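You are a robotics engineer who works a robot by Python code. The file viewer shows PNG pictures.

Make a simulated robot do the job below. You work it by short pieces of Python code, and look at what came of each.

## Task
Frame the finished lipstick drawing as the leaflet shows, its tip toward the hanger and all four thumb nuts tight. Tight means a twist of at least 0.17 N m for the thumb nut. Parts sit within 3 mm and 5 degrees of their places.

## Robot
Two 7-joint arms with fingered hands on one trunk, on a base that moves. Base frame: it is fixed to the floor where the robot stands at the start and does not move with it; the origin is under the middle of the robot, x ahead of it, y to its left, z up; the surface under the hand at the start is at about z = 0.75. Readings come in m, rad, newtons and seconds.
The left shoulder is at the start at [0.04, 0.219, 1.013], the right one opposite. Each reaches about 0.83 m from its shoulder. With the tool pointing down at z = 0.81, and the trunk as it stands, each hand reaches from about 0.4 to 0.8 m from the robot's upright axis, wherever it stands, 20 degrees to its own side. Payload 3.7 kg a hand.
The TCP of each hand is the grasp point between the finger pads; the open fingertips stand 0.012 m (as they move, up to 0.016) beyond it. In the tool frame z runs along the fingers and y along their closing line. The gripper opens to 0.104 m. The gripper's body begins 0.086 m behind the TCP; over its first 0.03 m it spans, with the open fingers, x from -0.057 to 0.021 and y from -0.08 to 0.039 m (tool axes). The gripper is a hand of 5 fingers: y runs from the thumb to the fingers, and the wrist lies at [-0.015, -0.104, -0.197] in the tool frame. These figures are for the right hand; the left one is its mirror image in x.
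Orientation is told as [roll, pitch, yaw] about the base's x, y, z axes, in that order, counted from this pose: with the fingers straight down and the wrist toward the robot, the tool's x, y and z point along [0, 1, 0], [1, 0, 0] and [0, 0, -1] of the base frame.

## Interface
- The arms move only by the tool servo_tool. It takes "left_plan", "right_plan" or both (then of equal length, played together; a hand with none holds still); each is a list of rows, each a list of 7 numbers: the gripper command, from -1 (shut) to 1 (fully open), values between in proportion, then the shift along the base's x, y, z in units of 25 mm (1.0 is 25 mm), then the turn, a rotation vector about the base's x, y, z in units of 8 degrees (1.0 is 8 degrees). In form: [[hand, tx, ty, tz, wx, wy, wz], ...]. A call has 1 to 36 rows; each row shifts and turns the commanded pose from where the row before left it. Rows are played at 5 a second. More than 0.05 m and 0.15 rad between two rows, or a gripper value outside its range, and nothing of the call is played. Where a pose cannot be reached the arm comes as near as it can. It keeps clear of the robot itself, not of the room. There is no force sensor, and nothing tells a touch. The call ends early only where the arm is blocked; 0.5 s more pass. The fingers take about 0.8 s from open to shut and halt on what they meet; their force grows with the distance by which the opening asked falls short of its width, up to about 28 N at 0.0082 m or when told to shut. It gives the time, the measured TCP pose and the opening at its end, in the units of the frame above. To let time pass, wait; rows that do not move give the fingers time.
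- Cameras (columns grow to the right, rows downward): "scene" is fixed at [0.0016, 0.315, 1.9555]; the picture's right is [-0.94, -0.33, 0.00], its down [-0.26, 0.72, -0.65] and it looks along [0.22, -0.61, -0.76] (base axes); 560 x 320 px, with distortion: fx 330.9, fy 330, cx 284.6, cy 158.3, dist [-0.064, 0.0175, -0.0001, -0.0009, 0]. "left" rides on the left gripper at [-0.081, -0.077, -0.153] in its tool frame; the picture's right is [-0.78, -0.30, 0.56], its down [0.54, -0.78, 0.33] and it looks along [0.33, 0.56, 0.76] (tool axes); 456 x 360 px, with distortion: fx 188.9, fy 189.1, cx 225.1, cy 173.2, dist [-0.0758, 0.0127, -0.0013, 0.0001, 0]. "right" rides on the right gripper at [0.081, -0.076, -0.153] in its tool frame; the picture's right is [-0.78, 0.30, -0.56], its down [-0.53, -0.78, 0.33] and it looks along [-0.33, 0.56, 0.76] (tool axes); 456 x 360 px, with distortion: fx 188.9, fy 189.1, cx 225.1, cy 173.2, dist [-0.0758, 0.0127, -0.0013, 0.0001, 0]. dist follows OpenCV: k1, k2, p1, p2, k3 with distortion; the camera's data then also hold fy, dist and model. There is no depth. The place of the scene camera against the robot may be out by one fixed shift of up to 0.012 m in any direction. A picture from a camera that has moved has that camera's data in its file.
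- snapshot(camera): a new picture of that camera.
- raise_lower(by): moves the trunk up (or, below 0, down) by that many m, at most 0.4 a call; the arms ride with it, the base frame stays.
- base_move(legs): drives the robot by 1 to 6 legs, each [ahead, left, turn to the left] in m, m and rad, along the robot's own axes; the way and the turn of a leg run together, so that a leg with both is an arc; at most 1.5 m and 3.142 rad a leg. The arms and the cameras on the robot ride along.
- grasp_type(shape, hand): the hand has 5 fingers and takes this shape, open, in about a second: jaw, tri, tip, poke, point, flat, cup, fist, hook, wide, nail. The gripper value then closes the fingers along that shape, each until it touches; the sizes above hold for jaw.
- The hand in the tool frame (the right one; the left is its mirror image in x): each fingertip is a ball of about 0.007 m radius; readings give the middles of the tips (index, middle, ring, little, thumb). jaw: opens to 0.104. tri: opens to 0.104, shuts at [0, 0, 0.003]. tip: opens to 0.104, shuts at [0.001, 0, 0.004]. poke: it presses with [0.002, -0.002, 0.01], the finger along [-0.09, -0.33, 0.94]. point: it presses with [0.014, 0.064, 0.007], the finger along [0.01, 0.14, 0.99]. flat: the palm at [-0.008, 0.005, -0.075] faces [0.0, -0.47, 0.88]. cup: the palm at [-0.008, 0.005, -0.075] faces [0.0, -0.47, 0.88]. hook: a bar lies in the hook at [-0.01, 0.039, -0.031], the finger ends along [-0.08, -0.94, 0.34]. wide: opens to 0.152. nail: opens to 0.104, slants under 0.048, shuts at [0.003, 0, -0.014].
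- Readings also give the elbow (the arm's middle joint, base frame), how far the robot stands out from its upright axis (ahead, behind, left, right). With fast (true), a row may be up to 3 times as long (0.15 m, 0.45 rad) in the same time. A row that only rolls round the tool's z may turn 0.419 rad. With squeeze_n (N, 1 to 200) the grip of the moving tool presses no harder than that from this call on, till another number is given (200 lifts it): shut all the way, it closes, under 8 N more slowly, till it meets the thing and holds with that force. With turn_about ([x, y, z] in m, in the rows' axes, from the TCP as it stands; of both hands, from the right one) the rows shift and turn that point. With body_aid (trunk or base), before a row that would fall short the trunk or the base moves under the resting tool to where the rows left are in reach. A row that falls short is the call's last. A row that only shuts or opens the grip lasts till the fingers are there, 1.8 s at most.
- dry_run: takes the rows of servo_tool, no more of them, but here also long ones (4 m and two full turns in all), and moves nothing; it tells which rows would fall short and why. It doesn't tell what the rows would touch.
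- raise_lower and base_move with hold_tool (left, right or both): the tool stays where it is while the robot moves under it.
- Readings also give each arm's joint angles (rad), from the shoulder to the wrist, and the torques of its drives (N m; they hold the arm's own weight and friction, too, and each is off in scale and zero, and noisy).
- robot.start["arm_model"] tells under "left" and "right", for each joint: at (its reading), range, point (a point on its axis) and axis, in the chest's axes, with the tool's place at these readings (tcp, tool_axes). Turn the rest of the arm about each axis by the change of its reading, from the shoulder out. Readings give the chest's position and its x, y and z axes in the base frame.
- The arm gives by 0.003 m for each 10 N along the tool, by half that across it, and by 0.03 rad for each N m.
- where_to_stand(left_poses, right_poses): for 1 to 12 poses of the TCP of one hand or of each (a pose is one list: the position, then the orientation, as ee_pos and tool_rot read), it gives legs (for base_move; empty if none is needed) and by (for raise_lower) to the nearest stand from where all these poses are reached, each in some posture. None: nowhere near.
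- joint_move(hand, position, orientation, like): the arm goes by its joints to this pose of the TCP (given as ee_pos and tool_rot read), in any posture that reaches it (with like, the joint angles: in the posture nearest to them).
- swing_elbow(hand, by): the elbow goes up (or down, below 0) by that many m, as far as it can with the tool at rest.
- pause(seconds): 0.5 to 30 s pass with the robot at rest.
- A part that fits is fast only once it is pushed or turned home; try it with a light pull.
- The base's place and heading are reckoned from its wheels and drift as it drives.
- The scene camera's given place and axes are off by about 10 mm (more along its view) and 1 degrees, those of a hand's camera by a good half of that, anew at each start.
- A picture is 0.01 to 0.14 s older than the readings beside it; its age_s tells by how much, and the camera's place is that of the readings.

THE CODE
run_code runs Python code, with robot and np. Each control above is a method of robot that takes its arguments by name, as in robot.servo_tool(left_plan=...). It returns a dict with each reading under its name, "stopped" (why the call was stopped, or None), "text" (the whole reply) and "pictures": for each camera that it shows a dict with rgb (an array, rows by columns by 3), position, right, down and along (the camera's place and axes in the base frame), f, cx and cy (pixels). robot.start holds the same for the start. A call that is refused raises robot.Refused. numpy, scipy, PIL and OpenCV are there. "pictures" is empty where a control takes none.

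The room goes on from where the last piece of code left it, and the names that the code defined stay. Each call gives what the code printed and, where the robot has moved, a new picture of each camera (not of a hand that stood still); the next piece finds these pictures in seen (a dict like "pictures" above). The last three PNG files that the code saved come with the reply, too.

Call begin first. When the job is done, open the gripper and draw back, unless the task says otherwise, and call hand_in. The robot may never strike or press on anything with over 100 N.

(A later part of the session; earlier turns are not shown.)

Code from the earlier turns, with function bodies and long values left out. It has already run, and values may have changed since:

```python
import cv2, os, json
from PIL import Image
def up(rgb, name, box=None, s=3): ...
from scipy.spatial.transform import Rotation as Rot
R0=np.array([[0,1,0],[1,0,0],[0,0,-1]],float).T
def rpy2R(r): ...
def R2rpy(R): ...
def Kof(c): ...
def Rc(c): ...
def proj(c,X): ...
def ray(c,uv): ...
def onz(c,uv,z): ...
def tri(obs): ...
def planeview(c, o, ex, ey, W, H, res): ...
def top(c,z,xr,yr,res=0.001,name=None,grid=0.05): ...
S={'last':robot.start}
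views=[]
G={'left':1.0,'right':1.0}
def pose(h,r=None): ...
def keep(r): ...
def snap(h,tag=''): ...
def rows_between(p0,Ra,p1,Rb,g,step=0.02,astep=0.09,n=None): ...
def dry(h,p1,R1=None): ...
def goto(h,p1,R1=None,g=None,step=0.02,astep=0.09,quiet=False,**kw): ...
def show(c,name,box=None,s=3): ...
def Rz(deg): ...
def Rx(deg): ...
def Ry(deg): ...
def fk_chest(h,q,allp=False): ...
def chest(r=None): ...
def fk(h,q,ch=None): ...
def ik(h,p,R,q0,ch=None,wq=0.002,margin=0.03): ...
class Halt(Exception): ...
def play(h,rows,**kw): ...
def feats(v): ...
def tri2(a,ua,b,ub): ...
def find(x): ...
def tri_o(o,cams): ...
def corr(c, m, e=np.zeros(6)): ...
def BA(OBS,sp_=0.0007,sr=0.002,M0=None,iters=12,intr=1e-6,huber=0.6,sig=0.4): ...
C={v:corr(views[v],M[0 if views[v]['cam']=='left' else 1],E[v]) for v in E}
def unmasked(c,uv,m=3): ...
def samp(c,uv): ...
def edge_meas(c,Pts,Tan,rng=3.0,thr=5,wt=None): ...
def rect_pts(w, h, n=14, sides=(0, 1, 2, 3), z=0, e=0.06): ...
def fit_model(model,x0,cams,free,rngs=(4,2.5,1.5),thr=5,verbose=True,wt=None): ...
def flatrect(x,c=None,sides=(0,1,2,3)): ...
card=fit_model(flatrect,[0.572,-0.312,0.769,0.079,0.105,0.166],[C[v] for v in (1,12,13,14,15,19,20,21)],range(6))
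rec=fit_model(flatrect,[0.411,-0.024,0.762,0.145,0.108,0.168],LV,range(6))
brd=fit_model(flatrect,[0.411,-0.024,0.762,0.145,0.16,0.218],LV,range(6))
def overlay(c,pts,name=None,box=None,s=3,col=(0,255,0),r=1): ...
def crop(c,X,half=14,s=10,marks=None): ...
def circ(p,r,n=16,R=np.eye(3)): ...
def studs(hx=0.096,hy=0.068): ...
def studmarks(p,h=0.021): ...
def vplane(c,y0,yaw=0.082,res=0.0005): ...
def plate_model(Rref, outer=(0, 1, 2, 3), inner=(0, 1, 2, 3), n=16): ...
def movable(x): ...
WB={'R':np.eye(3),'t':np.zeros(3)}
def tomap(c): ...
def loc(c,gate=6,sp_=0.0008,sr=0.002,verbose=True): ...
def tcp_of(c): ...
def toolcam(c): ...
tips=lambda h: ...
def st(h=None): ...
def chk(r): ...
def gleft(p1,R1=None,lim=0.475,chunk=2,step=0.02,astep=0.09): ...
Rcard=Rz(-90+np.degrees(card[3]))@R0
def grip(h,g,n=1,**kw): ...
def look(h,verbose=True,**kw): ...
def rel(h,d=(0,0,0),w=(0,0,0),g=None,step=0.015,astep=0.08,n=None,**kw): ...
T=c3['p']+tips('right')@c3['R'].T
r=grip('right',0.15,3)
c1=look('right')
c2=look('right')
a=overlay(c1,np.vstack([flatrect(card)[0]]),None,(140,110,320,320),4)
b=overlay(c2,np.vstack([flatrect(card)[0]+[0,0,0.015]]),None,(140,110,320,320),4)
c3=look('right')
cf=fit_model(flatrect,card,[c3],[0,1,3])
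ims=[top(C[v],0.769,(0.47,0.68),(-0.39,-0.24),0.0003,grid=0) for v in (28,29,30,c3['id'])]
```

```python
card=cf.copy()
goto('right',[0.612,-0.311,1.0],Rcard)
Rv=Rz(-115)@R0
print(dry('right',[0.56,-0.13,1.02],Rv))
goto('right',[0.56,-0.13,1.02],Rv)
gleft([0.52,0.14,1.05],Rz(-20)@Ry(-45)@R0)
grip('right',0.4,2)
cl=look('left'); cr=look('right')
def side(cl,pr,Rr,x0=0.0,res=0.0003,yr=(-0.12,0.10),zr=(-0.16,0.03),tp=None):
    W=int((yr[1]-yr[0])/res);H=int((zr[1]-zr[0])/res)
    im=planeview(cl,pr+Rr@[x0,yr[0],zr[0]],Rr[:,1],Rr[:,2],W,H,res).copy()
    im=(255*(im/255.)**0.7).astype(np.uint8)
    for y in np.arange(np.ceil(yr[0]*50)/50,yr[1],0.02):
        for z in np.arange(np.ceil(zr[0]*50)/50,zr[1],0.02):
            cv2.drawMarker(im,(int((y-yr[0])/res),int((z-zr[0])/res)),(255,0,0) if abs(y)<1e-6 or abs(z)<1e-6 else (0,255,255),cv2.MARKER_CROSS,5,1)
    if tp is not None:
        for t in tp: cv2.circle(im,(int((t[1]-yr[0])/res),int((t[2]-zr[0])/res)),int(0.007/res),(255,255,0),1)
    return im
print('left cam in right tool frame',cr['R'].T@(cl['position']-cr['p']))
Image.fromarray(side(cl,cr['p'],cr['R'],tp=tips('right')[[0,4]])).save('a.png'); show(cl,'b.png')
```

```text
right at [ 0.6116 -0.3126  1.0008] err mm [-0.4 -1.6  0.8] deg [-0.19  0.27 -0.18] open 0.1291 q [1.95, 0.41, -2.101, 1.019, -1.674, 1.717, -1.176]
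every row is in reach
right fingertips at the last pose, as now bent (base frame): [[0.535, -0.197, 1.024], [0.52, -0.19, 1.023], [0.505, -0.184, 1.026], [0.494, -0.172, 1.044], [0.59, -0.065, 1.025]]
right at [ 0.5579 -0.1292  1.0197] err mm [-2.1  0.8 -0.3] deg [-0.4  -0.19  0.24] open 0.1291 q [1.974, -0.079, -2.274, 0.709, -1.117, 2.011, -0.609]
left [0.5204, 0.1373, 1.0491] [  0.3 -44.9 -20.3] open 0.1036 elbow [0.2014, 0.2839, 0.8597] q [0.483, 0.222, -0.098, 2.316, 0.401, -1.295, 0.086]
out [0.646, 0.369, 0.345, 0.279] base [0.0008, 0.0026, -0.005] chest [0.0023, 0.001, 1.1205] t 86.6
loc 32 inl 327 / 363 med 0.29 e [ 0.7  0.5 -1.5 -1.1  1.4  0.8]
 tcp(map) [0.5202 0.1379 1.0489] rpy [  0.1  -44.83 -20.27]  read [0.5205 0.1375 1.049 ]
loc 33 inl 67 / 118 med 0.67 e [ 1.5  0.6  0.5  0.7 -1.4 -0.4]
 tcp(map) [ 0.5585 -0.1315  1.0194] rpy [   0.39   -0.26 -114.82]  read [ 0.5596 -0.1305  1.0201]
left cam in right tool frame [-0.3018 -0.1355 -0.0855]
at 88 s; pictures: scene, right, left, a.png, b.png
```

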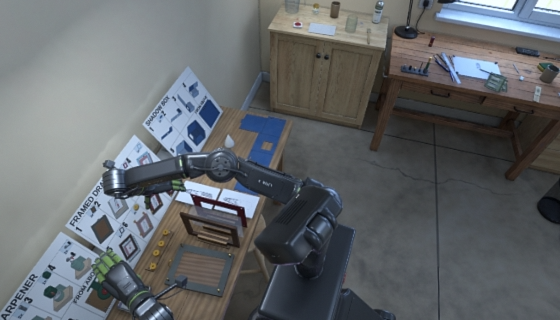

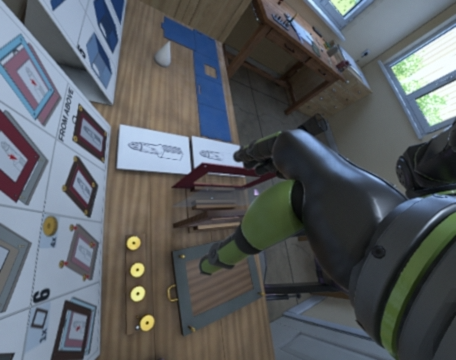

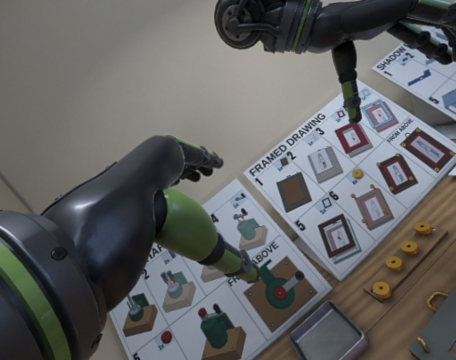

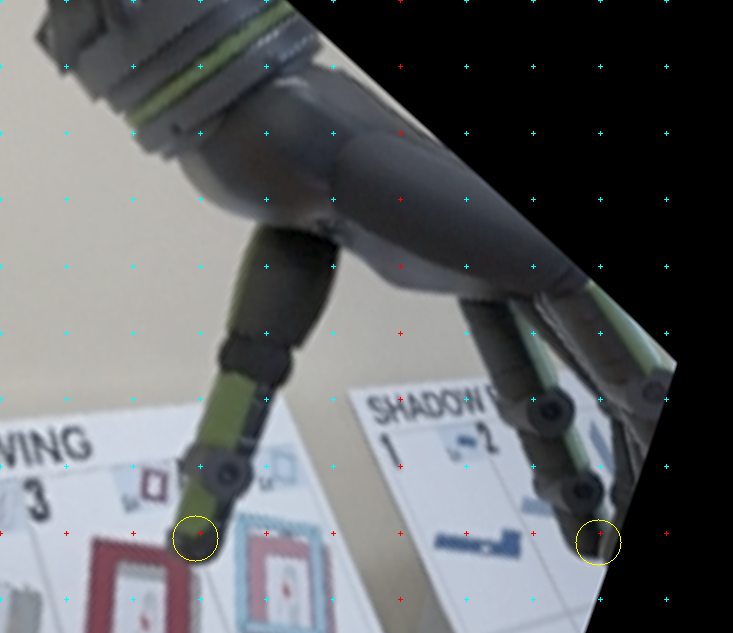

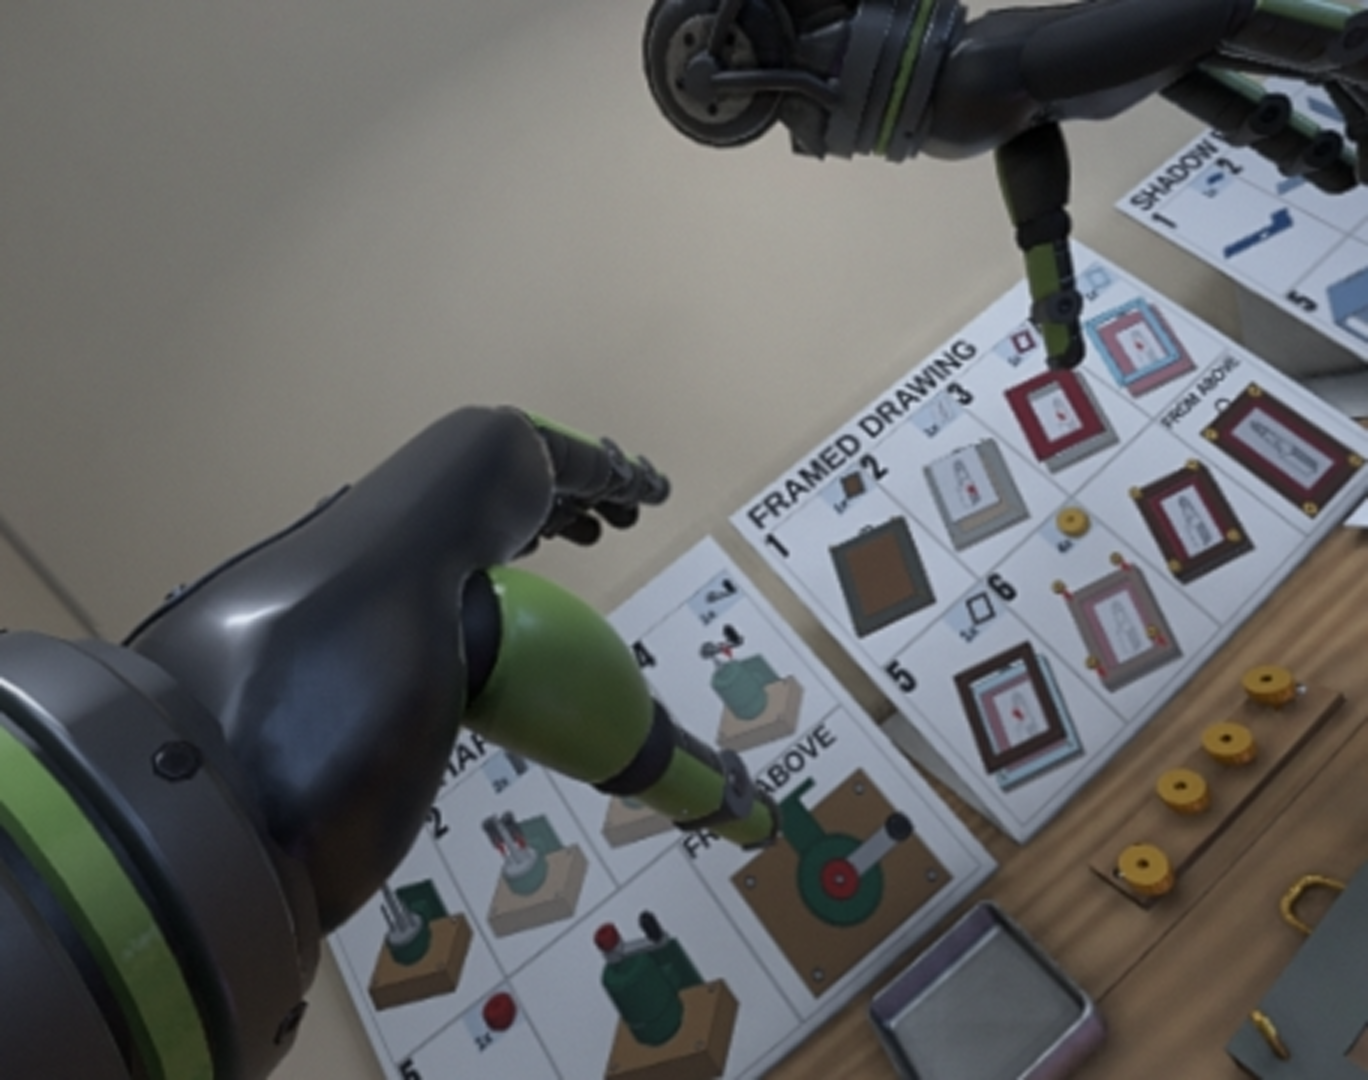

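```python
gleft([0.55,0.09,1.04],Rz(-32)@Ry(-55)@R0)
cr=look('right',verbose=False)
ims=[]
def prof(shape,gs):
    chk(robot.grasp_type(shape=shape,hand='right'))
    for g in gs:
        r=grip('right',g,2,squeeze_n=10); cl=look('left',verbose=False); print(shape,g,r['right_opening'],r['right_fingertips'])
        im=side(cl,cr['p'],cr['R'],tp=tips('right')[[0,4]],res=0.00035,yr=(-0.08,0.09),zr=(-0.12,0.025)); cv2.putText(im,'%s %.2f'%(shape,g),(5,15),0,0.6,(255,255,255),2); ims.append(im)
prof('jaw',[-0.6,-1]); prof('tri',[-1]); prof('nail',[-0.3,-0.6,-1])
print(cr['R'].T@(C[len(views)-1]['position']-cr['p']))
Image.fromarray(np.vstack([np.hstack(ims[:3]),np.hstack(ims[3:])])).save('a.png')
```

```text
left [0.5504, 0.0912, 1.0414] [ -0.1 -55.1 -31.5] open 0.1036 elbow [0.184, 0.2883, 0.8494] q [0.431, 0.227, -0.147, 2.131, 0.637, -0.89, -0.113]
out [0.646, 0.368, 0.348, 0.279] base [0.0008, 0.0026, -0.005] chest [0.0024, 0.0012, 1.1205] t 89.4
jaw -0.6 0.022 [[0.0064, 0.017, 0.0042], [-0.0113, 0.017, 0.0042], [-0.0278, 0.0182, 0.0006], [-0.0435, 0.02, -0.0117], [-0.0002, -0.0181, 0.0025]]
jaw -1 0.0 [[0.0068, 0.0041, 0.0036], [-0.0111, 0.0016, 0.003], [-0.0277, 0.0042, 0.0001], [-0.0433, 0.0049, -0.0117], [-0.0004, -0.004, 0.0005]]
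tri -1 0.0 [[0.0078, 0.0025, 0.0035], [-0.0086, 0.002, 0.0027], [-0.0259, -0.0066, -0.0575], [-0.0364, -0.008, -0.0636], [-0.0002, -0.0056, 0.0028]]
nail -0.3 0.0356 [[0.0018, 0.0253, -0.0145], [-0.0087, -0.0037, -0.0476], [-0.0251, -0.0068, -0.0559], [-0.0367, -0.0076, -0.0616], [0.001, -0.0259, -0.015]]
nail -0.6 0.0208 [[0.0029, 0.0175, -0.0132], [-0.0087, -0.0037, -0.0476], [-0.0243, -0.0073, -0.055], [-0.0367, -0.0076, -0.0616], [0.0021, -0.0185, -0.0156]]
nail -1 0.0 [[0.0047, 0.003, -0.0138], [-0.0081, -0.004, -0.0487], [-0.025, -0.0074, -0.0568], [-0.0356, -0.0081, -0.0627], [0.0025, -0.0083, -0.0149]]
[-0.2772 -0.1397 -0.0481]
at 106 s; pictures: scene, right, left, a.png
```

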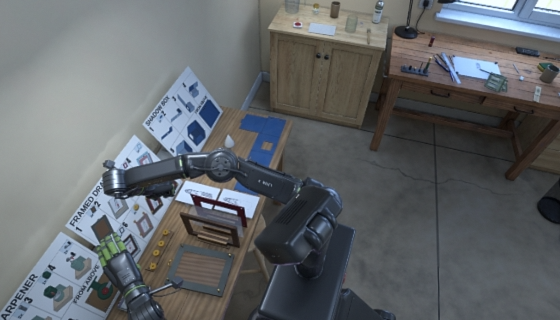

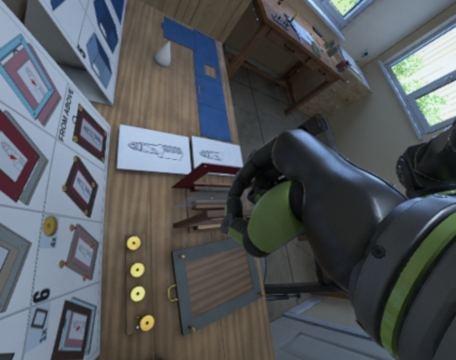

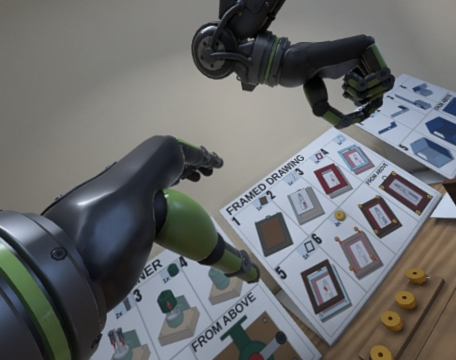

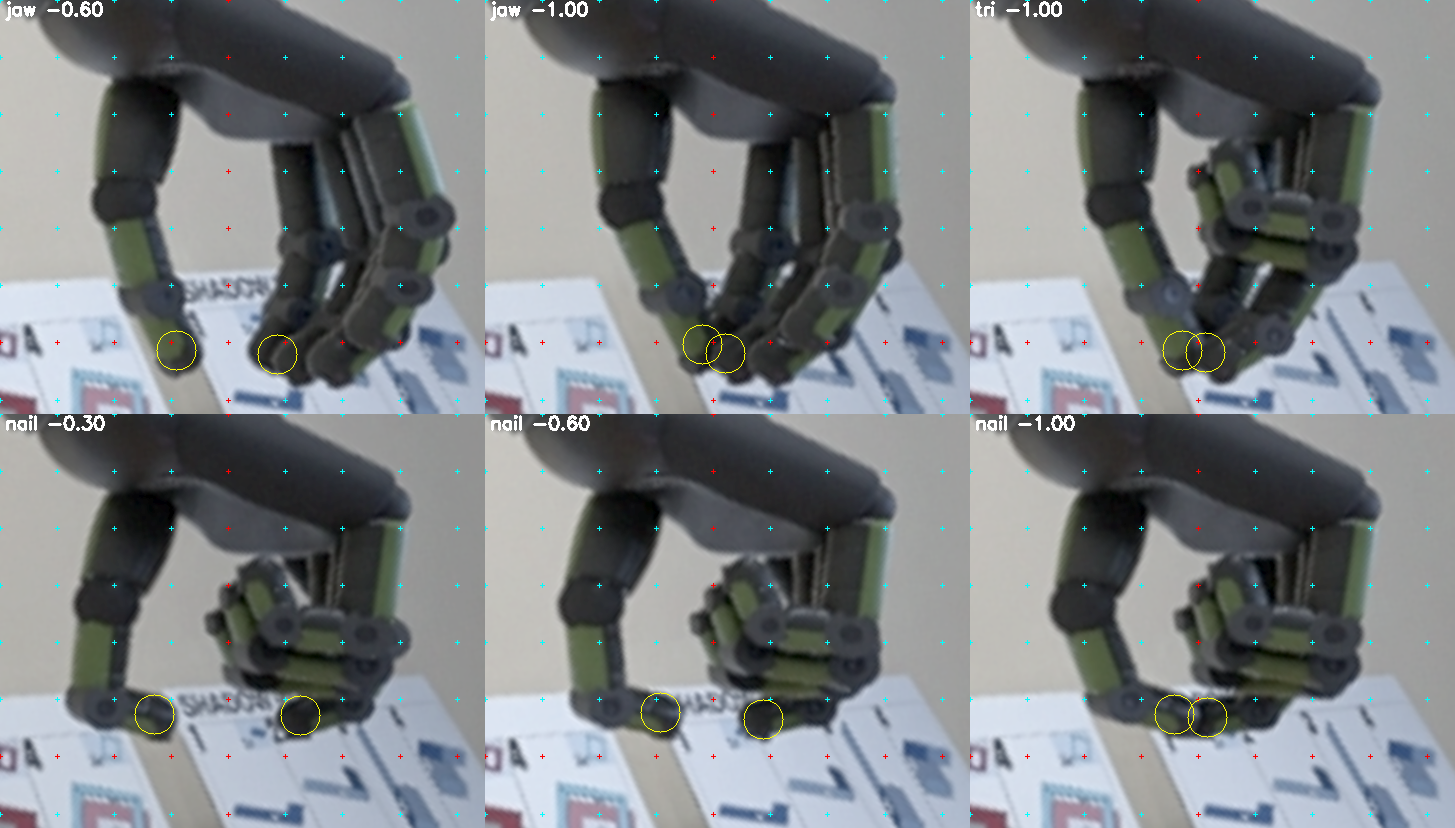

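```python
gleft([0.54,0.27,1.04],Rz(-15)@Ry(-40)@R0)
grip('right',1,1); chk(robot.grasp_type(shape='wide',hand='right')); grip('right',0.75,2)
pg=np.array(card[:3])+Rz(np.degrees(card[3]))@[0.030,0,0]; print(pg)
goto('right',[pg[0]+0.003,pg[1],1.0],Rcard)
goto('right',[pg[0]+0.003,pg[1],0.81],Rcard); c1=look('right')
def to(h,c,p,R=None,**kw):
    w=np.zeros(3) if R is None else np.degrees(Rot.from_matrix(R@c['R'].T).as_rotvec())
    return rel(h,WB['R'].T@(np.array(p)-c['p']),WB['R'].T@w,**kw)
to('right',c1,[pg[0],pg[1],0.775],Rcard); c2=look('right')
to('right',c2,[pg[0],pg[1],0.7605],step=0.008); c3=look('right')
T=c3['p']+tips('right')@c3['R'].T; print(T)
overlay(c3,np.vstack([flatrect(card)[0],T]),'a.png',(120,100,340,320),5);
```

```text
left [0.5394, 0.2712, 1.0396] [ -0.1 -39.6 -15.2] open 0.1036 elbow [0.1791, 0.3799, 0.8884] q [0.464, 0.518, 0.141, 2.155, 0.728, -1.25, 0.035]
out [0.646, 0.369, 0.448, 0.278] base [0.0008, 0.0026, -0.005] chest [0.0035, 0.0006, 1.1214] t 110.7
[ 0.6048 -0.3056  0.7692]
right at [ 0.6081 -0.3056  1.0013] err mm [ 0.3 -0.   1.3] deg [ 0.46  0.04 -0.01] open 0.1317 q [2.026, 0.37, -2.258, 1.042, -1.529, 1.646, -1.157]
right at [ 0.609  -0.3053  0.8086] err mm [ 1.2  0.3 -1.4] deg [-0.12  0.1  -0.12] open 0.1317 q [1.625, 0.363, -2.183, 0.983, -1.754, 1.447, -0.969]
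loc 41 inl 16 / 35 med 0.84 e [ 0.7  0.5 -0.4  0.4  0.6 -0.6]
 tcp(map) [ 0.6085 -0.3063  0.8087] rpy [ -0.16  -0.15 -85.44]  read [ 0.609  -0.3053  0.8086]
loc 42 inl 11 / 21 med 0.77 e [ 1.   0.   0.2 -1.1  0.2  0. ]
 tcp(map) [ 0.6034 -0.3043  0.7756] rpy [  0.13  -0.02 -85.41]  read [ 0.604  -0.3034  0.7735]
loc 43 inl 10 / 16 med 0.70 e [-0.6 -0.5  0.1 -0.3  0.9 -1.6]
 tcp(map) [ 0.6055 -0.3059  0.7606] rpy [  0.05   0.01 -85.43]  read [ 0.6068 -0.3047  0.7601]
[[ 0.6173 -0.3774  0.7662]
 [ 0.6006 -0.3803  0.7659]
 [ 0.5824 -0.383   0.7695]
 [ 0.5685 -0.3782  0.7903]
 [ 0.599  -0.2331  0.7673]]
at 122 s; pictures: scene, right, left, a.png
```

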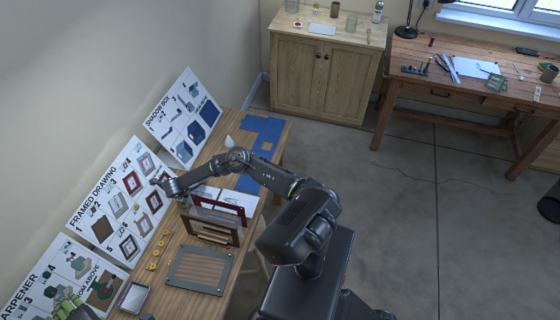

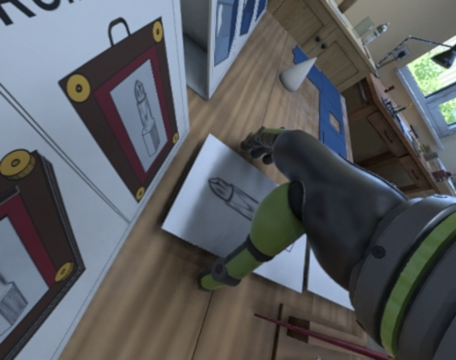

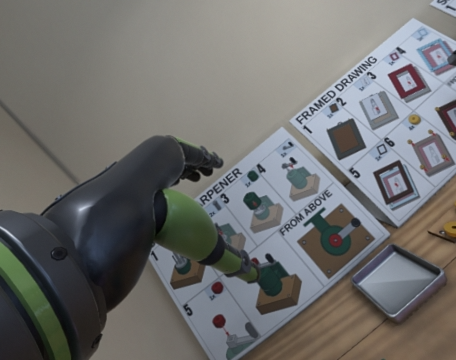

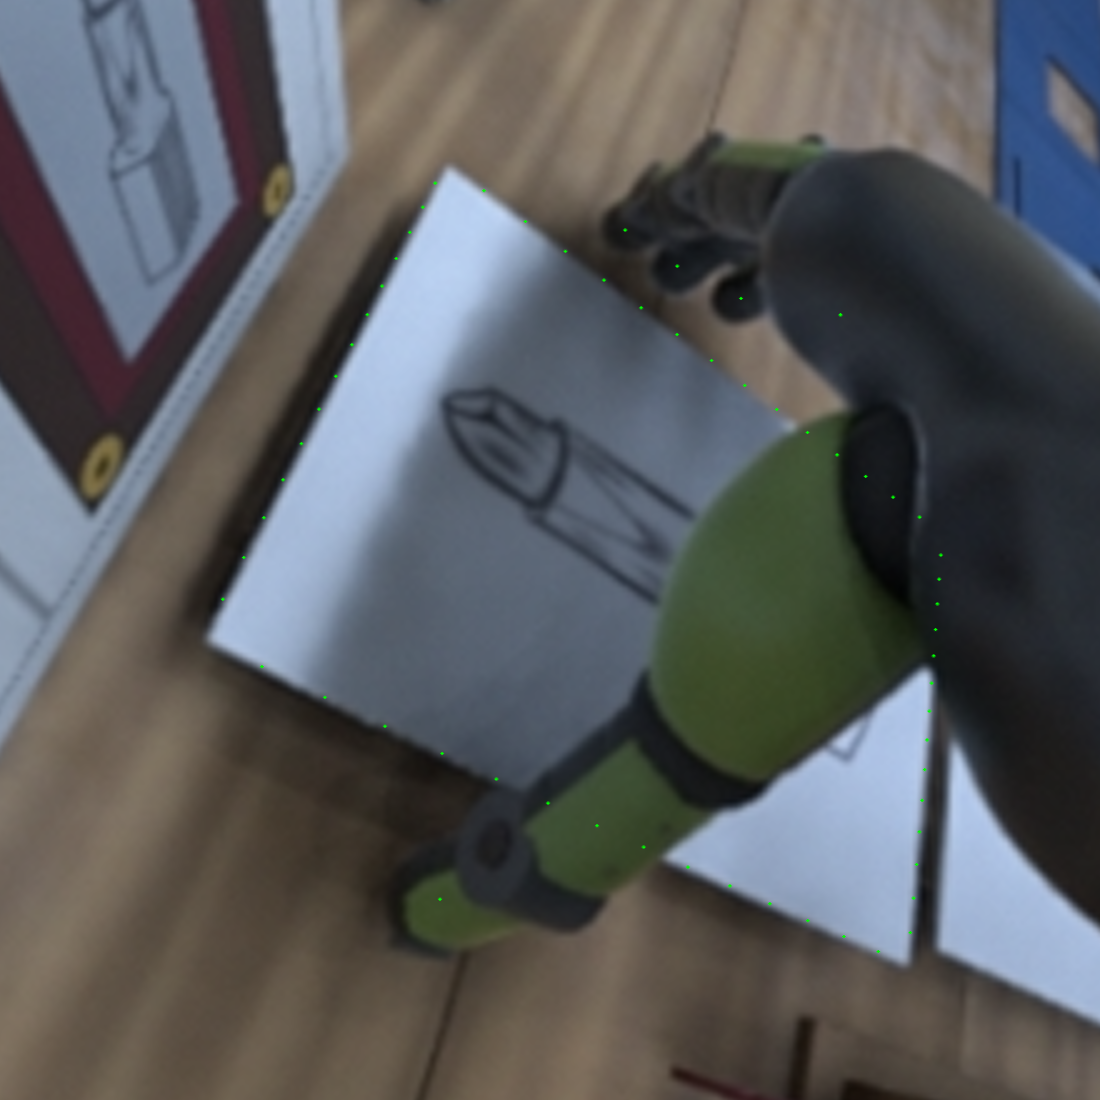

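```python
r=grip('right',0.55,2); print(r['right_opening'])
r=grip('right',0.2,1,squeeze_n=3); print(r['time_s'],r['right_opening'],r['right_fingertips'])
c1=look('right',False)
r=rel('right',[0,0,0.008],step=0.004); print(r['time_s'],r['right_opening'],r['right_fingertips'])
c2=look('right',False)
r=chk(robot.pause(seconds=2)); print(r['time_s'],r['right_opening'],r['right_fingertips'])
c3=look('right',False)
def cardm(x,c=None):
    P_,T=rect_pts(0.1054,0.1655); R=Rot.from_rotvec([x[4],x[5],0]).as_matrix()@Rot.from_euler('z',x[3]).as_matrix()
    return P_@R.T+x[:3],T@R.T
ims=[]
for c,dz in ((c1,0),(c2,0.008),(c3,0.008)):
    x=fit_model(cardm,[card[0],card[1],card[2]+dz,card[3],0,0],[c],range(6),rngs=(5,3,1.5),thr=8); print('  tool',c['R'].T@(x[:3]-c['p']))
    ims.append(overlay(c,cardm(x)[0],None,(140,110,320,320),3))
Image.fromarray(np.hstack(ims)).save('a.png')
```

```text
0.1186
124.5 0.0988 [[0.0057, 0.0612, 0.0013], [-0.0105, 0.0596, 0.003], [-0.0271, 0.0572, -0.0004], [-0.0432, 0.05, -0.016], [0.0002, -0.062, 0.0012]]
125.1 0.0988 [[0.0061, 0.0597, 0.0022], [-0.0105, 0.0596, 0.003], [-0.0271, 0.0572, -0.0004], [-0.0425, 0.0507, -0.0148], [0.0002, -0.062, 0.0012]]
127.1 0.1044 [[0.0051, 0.0589, 0.0027], [-0.0105, 0.0596, 0.003], [-0.028, 0.0577, -0.0001], [-0.0429, 0.05, -0.0169], [0.0005, -0.0612, 0.0008]]
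fit [ 0.5744 -0.3075  0.7691  0.0795 -0.001   0.0018] n 33 med px 0.04
  tool [-0.0314 -0.0011 -0.0078]
fit [ 0.5736 -0.3086  0.773   0.0896 -0.0063  0.0403] n 26 med px 0.03
  tool [-0.0317 -0.0002 -0.005 ]
fit [ 0.5735 -0.3066  0.7702  0.0746 -0.0237 -0.0027] n 34 med px 0.06
  tool [-0.0317 -0.0018 -0.0017]
at 127 s; pictures: scene, right, a.png
```

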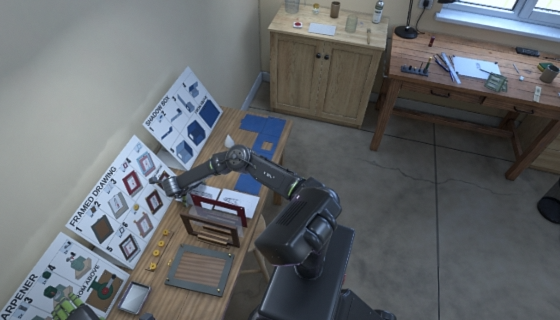

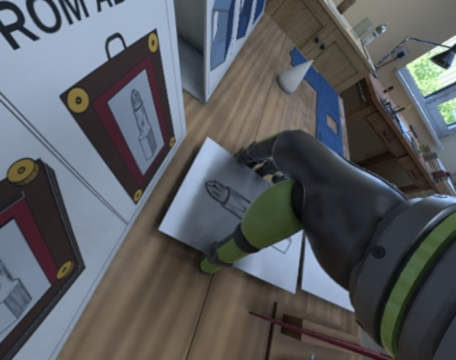

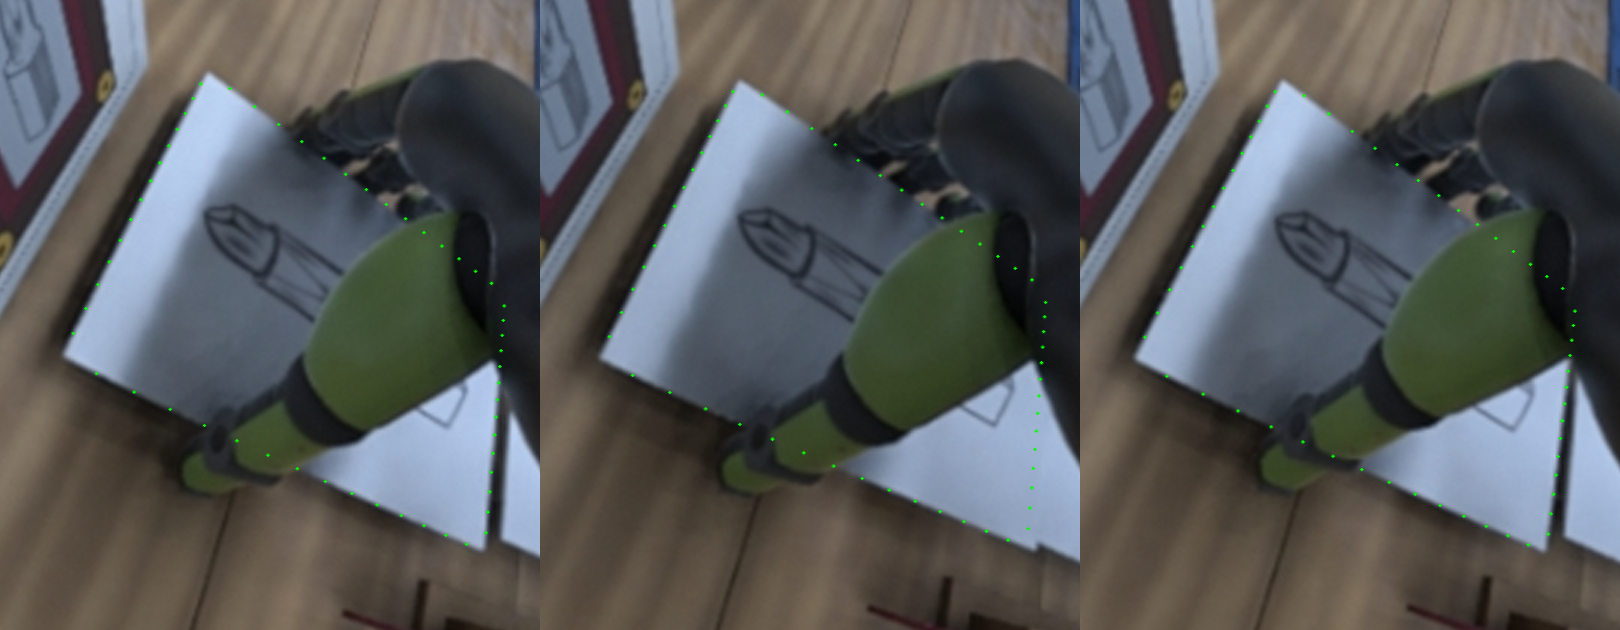

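```python
grip('right',0.7,2); c=look('right',False)
x=fit_model(cardm,[card[0],card[1],card[2],card[3],0,0],[c],[0,1,3],rngs=(5,3,1.5),thr=8); card[[0,1,3]]=x[[0,1,3]]
pg=np.array(card[:3])+Rz(np.degrees(card[3]))@[0.029,0,0]
to('right',c,[pg[0],pg[1],0.7597],step=0.008); c=look('right')
r=grip('right',0.53,2); print(r['right_opening'])
r=grip('right',0.2,1,squeeze_n=1); print(r['time_s'],r['right_opening'],r['right_fingertips'])
cs=[snap('right')]; ts=[r['time_s']]
r=rel('right',[0,0,0.012],step=0.006); cs.append(snap('right')); ts.append(r['time_s'])
for i in range(3):
    r=chk(robot.pause(seconds=2)); cs.append(snap('right')); ts.append(r['time_s']); print(r['time_s'],r['right_opening'],r['right_fingertips'])
ims=[]; x=np.array([card[0],card[1],card[2],card[3],0,0])
for i,c in enumerate(cs):
    c=loc(c,verbose=False); c['p'],c['R']=tcp_of(c)
    if i==1: x[2]+=0.010
    x=fit_model(cardm,x,[c],range(6),rngs=(5,3,1.5),thr=8); print(ts[i],'  tool',c['R'].T@(x[:3]-c['p']),c['p'])
    ims.append(overlay(c,cardm(x)[0],None,(140,110,320,320),3))
Image.fromarray(np.hstack([ims[0],ims[1],ims[-1]])).save('a.png')
```

```text
fit [ 0.5728 -0.3068  0.7692  0.0767  0.      0.    ] n 33 med px 0.11
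loc 48 inl 9 / 16 med 0.67 e [ 1.   0.7 -0.  -0.2 -0.2 -0.1]
 tcp(map) [ 0.6024 -0.3041  0.7594] rpy [  0.21  -0.12 -85.43]  read [ 0.6028 -0.3031  0.7586]
0.1183
131.3 0.11 [[0.0055, 0.062, 0.0007], [-0.011, 0.0643, 0.0021], [-0.0275, 0.0577, -0.0005], [-0.0431, 0.0554, -0.018], [-0.0002, -0.063, -0.0006]]
134.2 0.1073 [[0.0053, 0.0606, 0.0011], [-0.0109, 0.0612, 0.0029], [-0.0272, 0.0572, -0.0005], [-0.0431, 0.0554, -0.018], [0.0002, -0.0625, 0.0]]
136.2 0.1073 [[0.0053, 0.0606, 0.0011], [-0.0109, 0.0612, 0.0029], [-0.0272, 0.0572, -0.0005], [-0.0431, 0.0554, -0.018], [0.0002, -0.0625, 0.0]]
138.2 0.1073 [[0.0053, 0.0606, 0.0011], [-0.0109, 0.0612, 0.0029], [-0.0272, 0.0572, -0.0005], [-0.0431, 0.0554, -0.018], [0.0002, -0.0625, 0.0]]
fit [ 0.5729 -0.3058  0.7692  0.0809 -0.0038 -0.0009] n 33 med px 0.06
131.3   tool [-0.0298 -0.0007 -0.0098] [ 0.6027 -0.3041  0.7595]
fit [ 0.5725 -0.3065  0.7782  0.0823 -0.0051 -0.0257] n 28 med px 0.05
132.2   tool [-0.0298 -0.0006 -0.0068] [ 0.6022 -0.3047  0.7715]
fit [ 0.5725 -0.3065  0.778   0.0825 -0.0042 -0.0269] n 27 med px 0.05
134.2   tool [-0.0297 -0.0007 -0.0068] [ 0.6022 -0.3048  0.7713]
fit [ 0.5726 -0.3066  0.7779  0.0825 -0.0034 -0.0271] n 27 med px 0.05
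136.2   tool [-0.0297 -0.0007 -0.0068] [ 0.6023 -0.3049  0.7712]
fit [ 0.5726 -0.3065  0.7779  0.0823 -0.0025 -0.0273] n 27 med px 0.04
138.2   tool [-0.0297 -0.0007 -0.0068] [ 0.6023 -0.3048  0.7712]
at 138 s; pictures: scene, right, a.png
```

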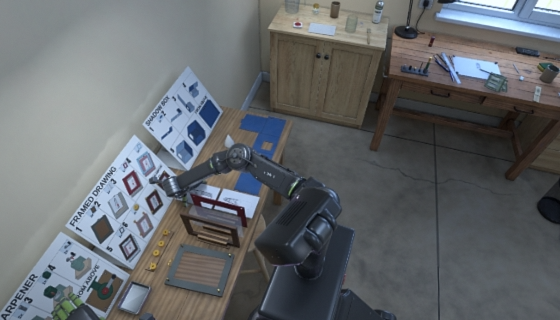

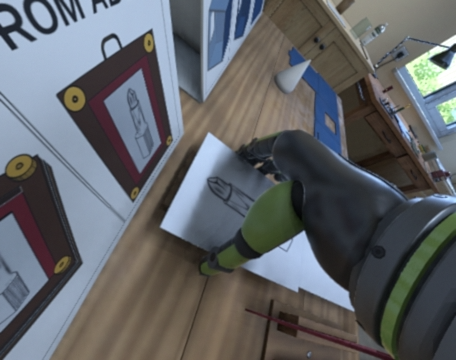

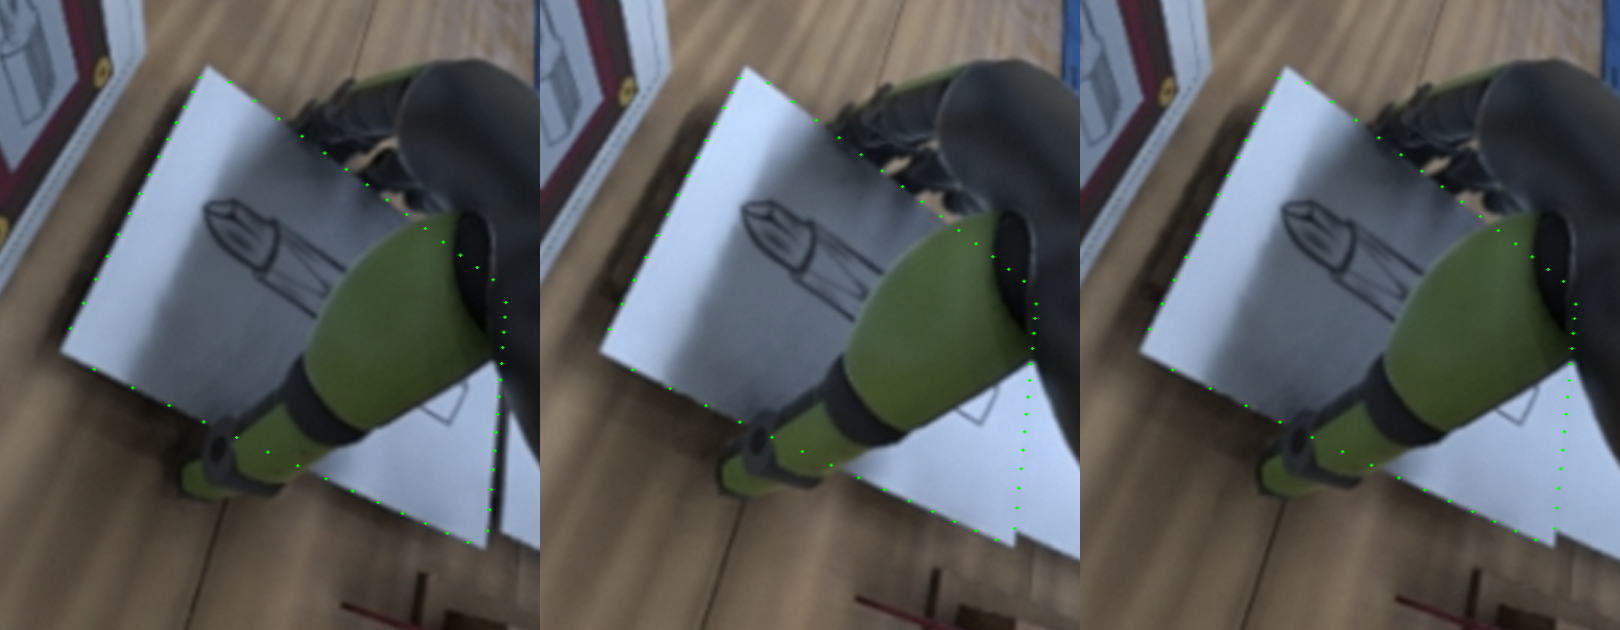

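```python
def card_in_hand(c,prev):
    # prev: (center,R) in tool frame
    ct,Rt=prev; p=c['p']+c['R']@ct; R=c['R']@Rt; e=Rot.from_matrix(R).as_euler('zxy')
    x=fit_model(cardm,[*p,e[0],e[1],e[2]],[c],range(6),rngs=(3,1.5),thr=8,verbose=False)
    Rw=Rot.from_rotvec([x[4],x[5],0]).as_matrix()@Rot.from_euler('z',x[3]).as_matrix()
    o=(c['R'].T@(x[:3]-c['p']),c['R'].T@Rw); print('card',x,'tool',o[0]); return o,x
c=C[cs[-1]['id']]
inh=(c['R'].T@(x[:3]-c['p']),c['R'].T@Rot.from_rotvec([x[4],x[5],0]).as_matrix()@Rot.from_euler('z',x[3]).as_matrix())
rows=rows_between(np.zeros(3),np.eye(3),np.array([0,0,0.18]),np.eye(3),0.2,0.03)+rows_between(np.zeros(3),np.eye(3),np.array([-0.163,0.286,0]),Rz(4),0.2,0.03)+rows_between(np.zeros(3),np.eye(3),np.array([0,0,-0.175]),np.eye(3),0.2,0.03)
t=robot.dry_run(right_plan=[[float(a) for a in q] for q in rows])['text']; print(t)
assert t.startswith('every')
rel('right',[0,0,0.03],step=0.01); c=look('right',False); inh,x=card_in_hand(c,inh); assert inh[0][2]<-0.0055
rel('right',[0,0,0.15],step=0.015); c=look('right',False); inh,x=card_in_hand(c,inh); st('right')
overlay(c,cardm(x)[0],'a.png',None,2);
```

```text
every row is in reach
right fingertips at the last pose, as now bent (base frame): [[0.455, -0.078, 0.774], [0.438, -0.08, 0.773], [0.422, -0.079, 0.776], [0.406, -0.079, 0.794], [0.431, 0.043, 0.776]]
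card [ 0.5728 -0.3041  0.8118  0.0766  0.0173 -0.0146] tool [-0.0295 -0.0014 -0.0094]
card [ 0.5725 -0.3059  0.957   0.08    0.0066 -0.0364] tool [-0.0299 -0.0004 -0.0065]
right [0.6023, -0.3026, 0.9506] [  0.2   0.  -85.4] open 0.1073 elbow [0.3236, -0.337, 1.2003] q [1.897, 0.435, -2.11, 1.121, -1.693, 1.672, -1.063]
out [0.633, 0.372, 0.448, 0.415] base [0.0008, 0.0026, -0.005] chest [0.002, 0.0001, 1.1154] t 141.5
at 141 s; pictures: scene, right, a.png
```

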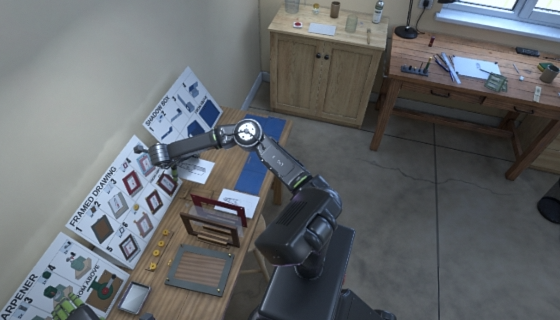

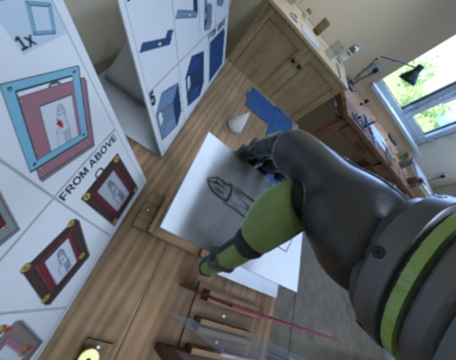

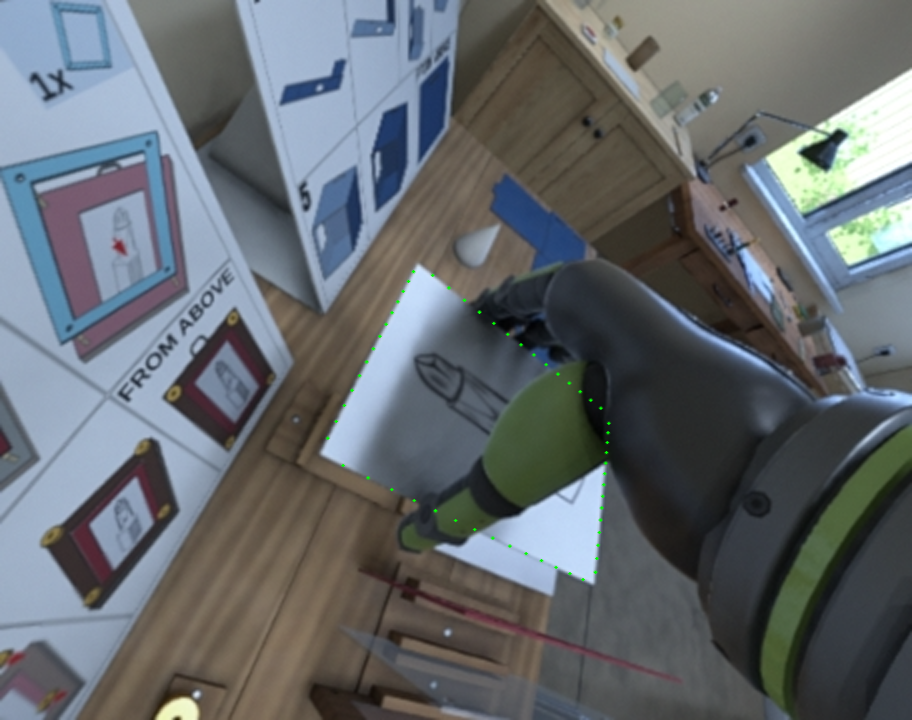

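```python
BY=0.151
Rtarget=Rz(np.degrees(BY)-90)@R0
pt=np.array([0.4101,-0.0232,0])+Rz(np.degrees(BY))@[0.0297,0,0]
to('right',c,[pt[0],pt[1],0.95],Rtarget,step=0.015); c=look('right'); inh,x=card_in_hand(c,inh); st()
assert inh[0][2]<-0.004
rel('right',[0,0,-0.14],step=0.015); c=look('right'); inh,x=card_in_hand(c,inh); st('right')
im=overlay(c,np.vstack([cardm(x)[0],flatrect(brd)[0],flatrect(rec)[0]]),'a.png',None,3);
```

```text
loc 56 inl 57 / 97 med 0.69 e [ 0.9  0.6  0.1  1.2 -1.5 -1. ]
 tcp(map) [ 0.4399 -0.0183  0.9495] rpy [  0.02   0.17 -81.53]  read [ 0.4405 -0.018   0.9501]
card [ 0.4107 -0.0215  0.9566  0.1482  0.0334 -0.0583] tool [-0.0293 -0.0012 -0.0071]
left [0.5395, 0.2693, 1.0387] [  0.2 -39.9 -15.4] open 0.1036 elbow [0.1832, 0.3777, 0.8812] q [0.476, 0.518, 0.138, 2.157, 0.726, -1.257, 0.038]
right [0.4405, -0.018, 0.9501] [ -0.1   0.2 -81.5] open 0.1088 elbow [0.3337, -0.1906, 1.2328] q [1.972, -0.035, -1.948, 1.487, -1.33, 1.852, -0.346]
out [0.602, 0.371, 0.449, 0.276] base [0.0008, 0.0026, -0.005] chest [0.0025, 0.0014, 1.115] t 146.4
loc 57 inl 12 / 23 med 0.78 e [ 1.2  0.5  0.5  0.2 -1.8  0.2]
 tcp(map) [ 0.4408 -0.017   0.8124] rpy [ -0.02   0.28 -81.51]  read [ 0.4411 -0.0174  0.8122]
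card [ 0.4115 -0.0205  0.8185  0.1482  0.0368 -0.0777] tool [-0.0295 -0.0009 -0.0061]
right [0.4411, -0.0174, 0.8122] [ -0.1   0.2 -81.5] open 0.1096 elbow [0.355, -0.1918, 1.1032] q [1.539, -0.03, -1.892, 1.422, -1.721, 1.869, -0.265]
out [0.602, 0.37, 0.448, 0.275] base [0.0008, 0.0026, -0.005] chest [0.0021, 0.0015, 1.1194] t 149.3
at 149 s; pictures: scene, right, a.png
```

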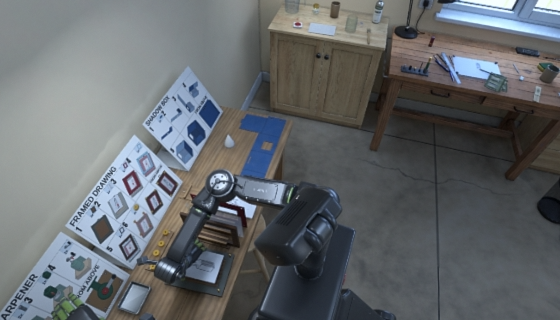

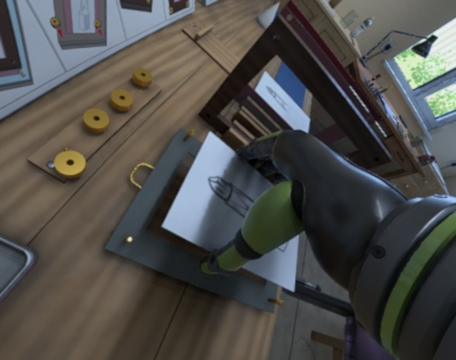

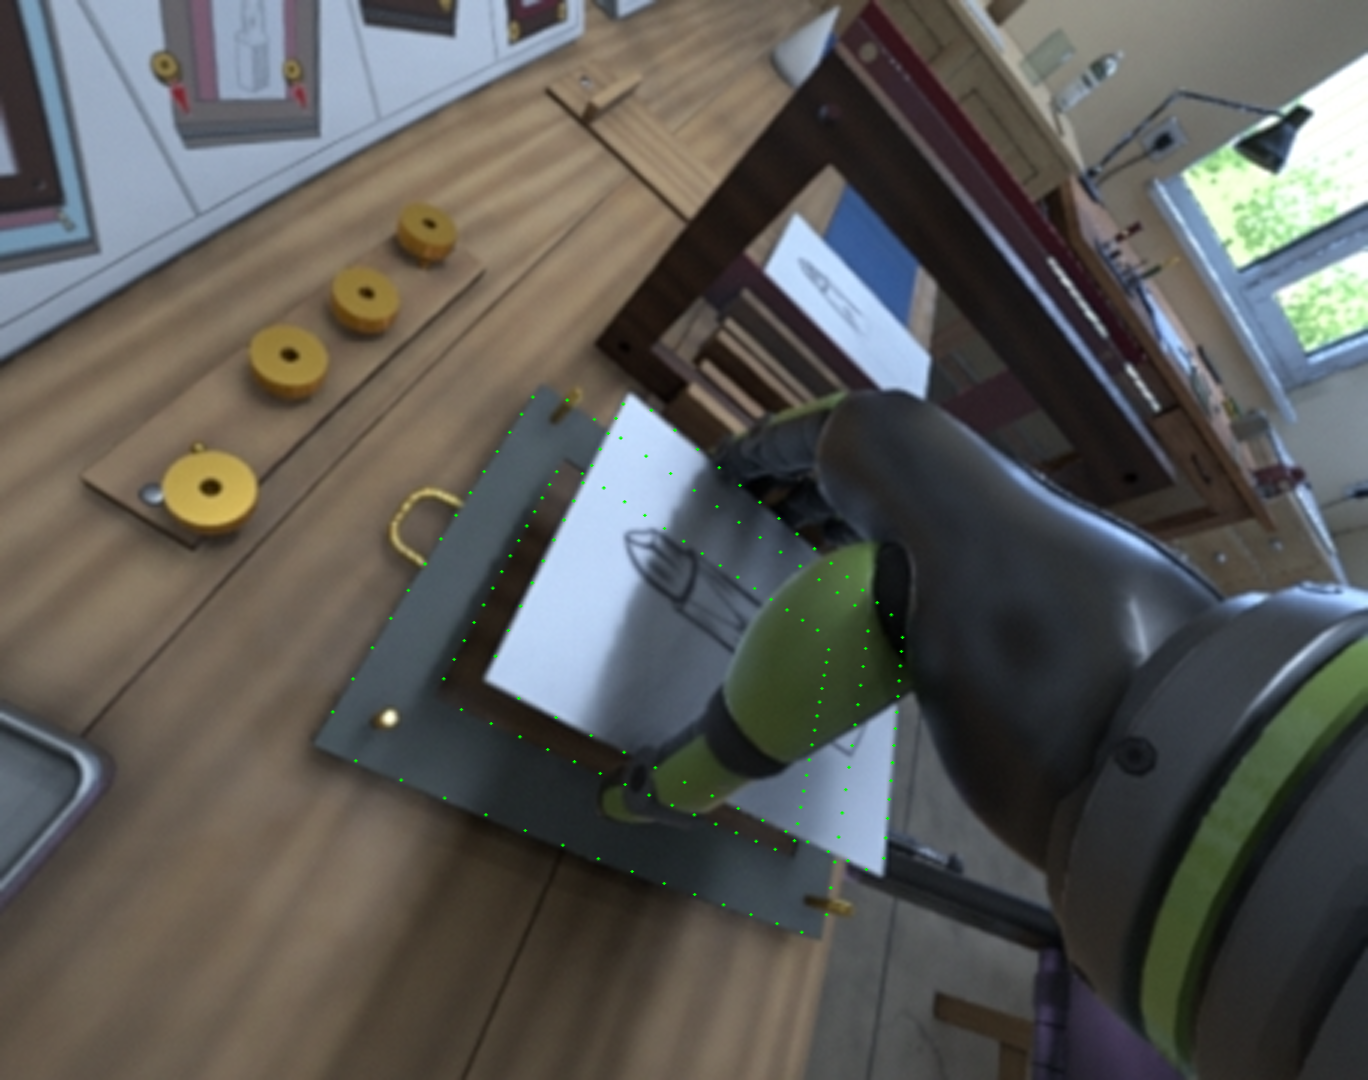

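```python
rel('right',[-0.0012,-0.0027,-0.030],step=0.008); c=look('right'); inh,x=card_in_hand(c,inh)
b=fit_model(lambda x,c:flatrect(x,c,(0,1)),brd,[c],[0,1],rngs=(2.5,1.5))
d=b[:2]-x[:2]; print(d)
rel('right',[d[0],d[1],0.7755-c['p'][2]],[0,0,np.degrees(BY-x[3])],step=0.004); c=look('right'); inh,x=card_in_hand(c,inh)
b=fit_model(lambda x,c:flatrect(x,c,(0,1)),brd,[c],[0,1],rngs=(2.5,1.5)); print(b[:2]-x[:2])
im=overlay(c,np.vstack([cardm(x)[0],flatrect(b)[0],flatrect(rec)[0]]),'a.png',(80,100,330,340),5);
```

```text
loc: few matches 2
 tcp(map) [ 0.4388 -0.023   0.7815] rpy [ -0.08   0.19 -81.47]  read [ 0.4387 -0.0209  0.7813]
card [ 0.4096 -0.0263  0.7877  0.1492  0.0381 -0.0766] tool [-0.0294 -0.001  -0.0061]
fit [ 0.409  -0.0236  0.7649  0.1501  0.1597  0.2163] n 27 med px 0.16
[-0.0006  0.0027]
loc: few matches 3
 tcp(map) [ 0.4367 -0.0199  0.7755] rpy [ -0.03  -0.11 -81.08]  read [ 0.4388 -0.0187  0.776 ]
card [ 0.4076 -0.0234  0.7817  0.1564  0.035  -0.0791] tool [-0.0293 -0.0011 -0.0062]
fit [ 0.4082 -0.0227  0.7649  0.1501  0.1597  0.2163] n 27 med px 0.23
[0.0006 0.0006]
at 151 s; pictures: scene, right, a.png
```

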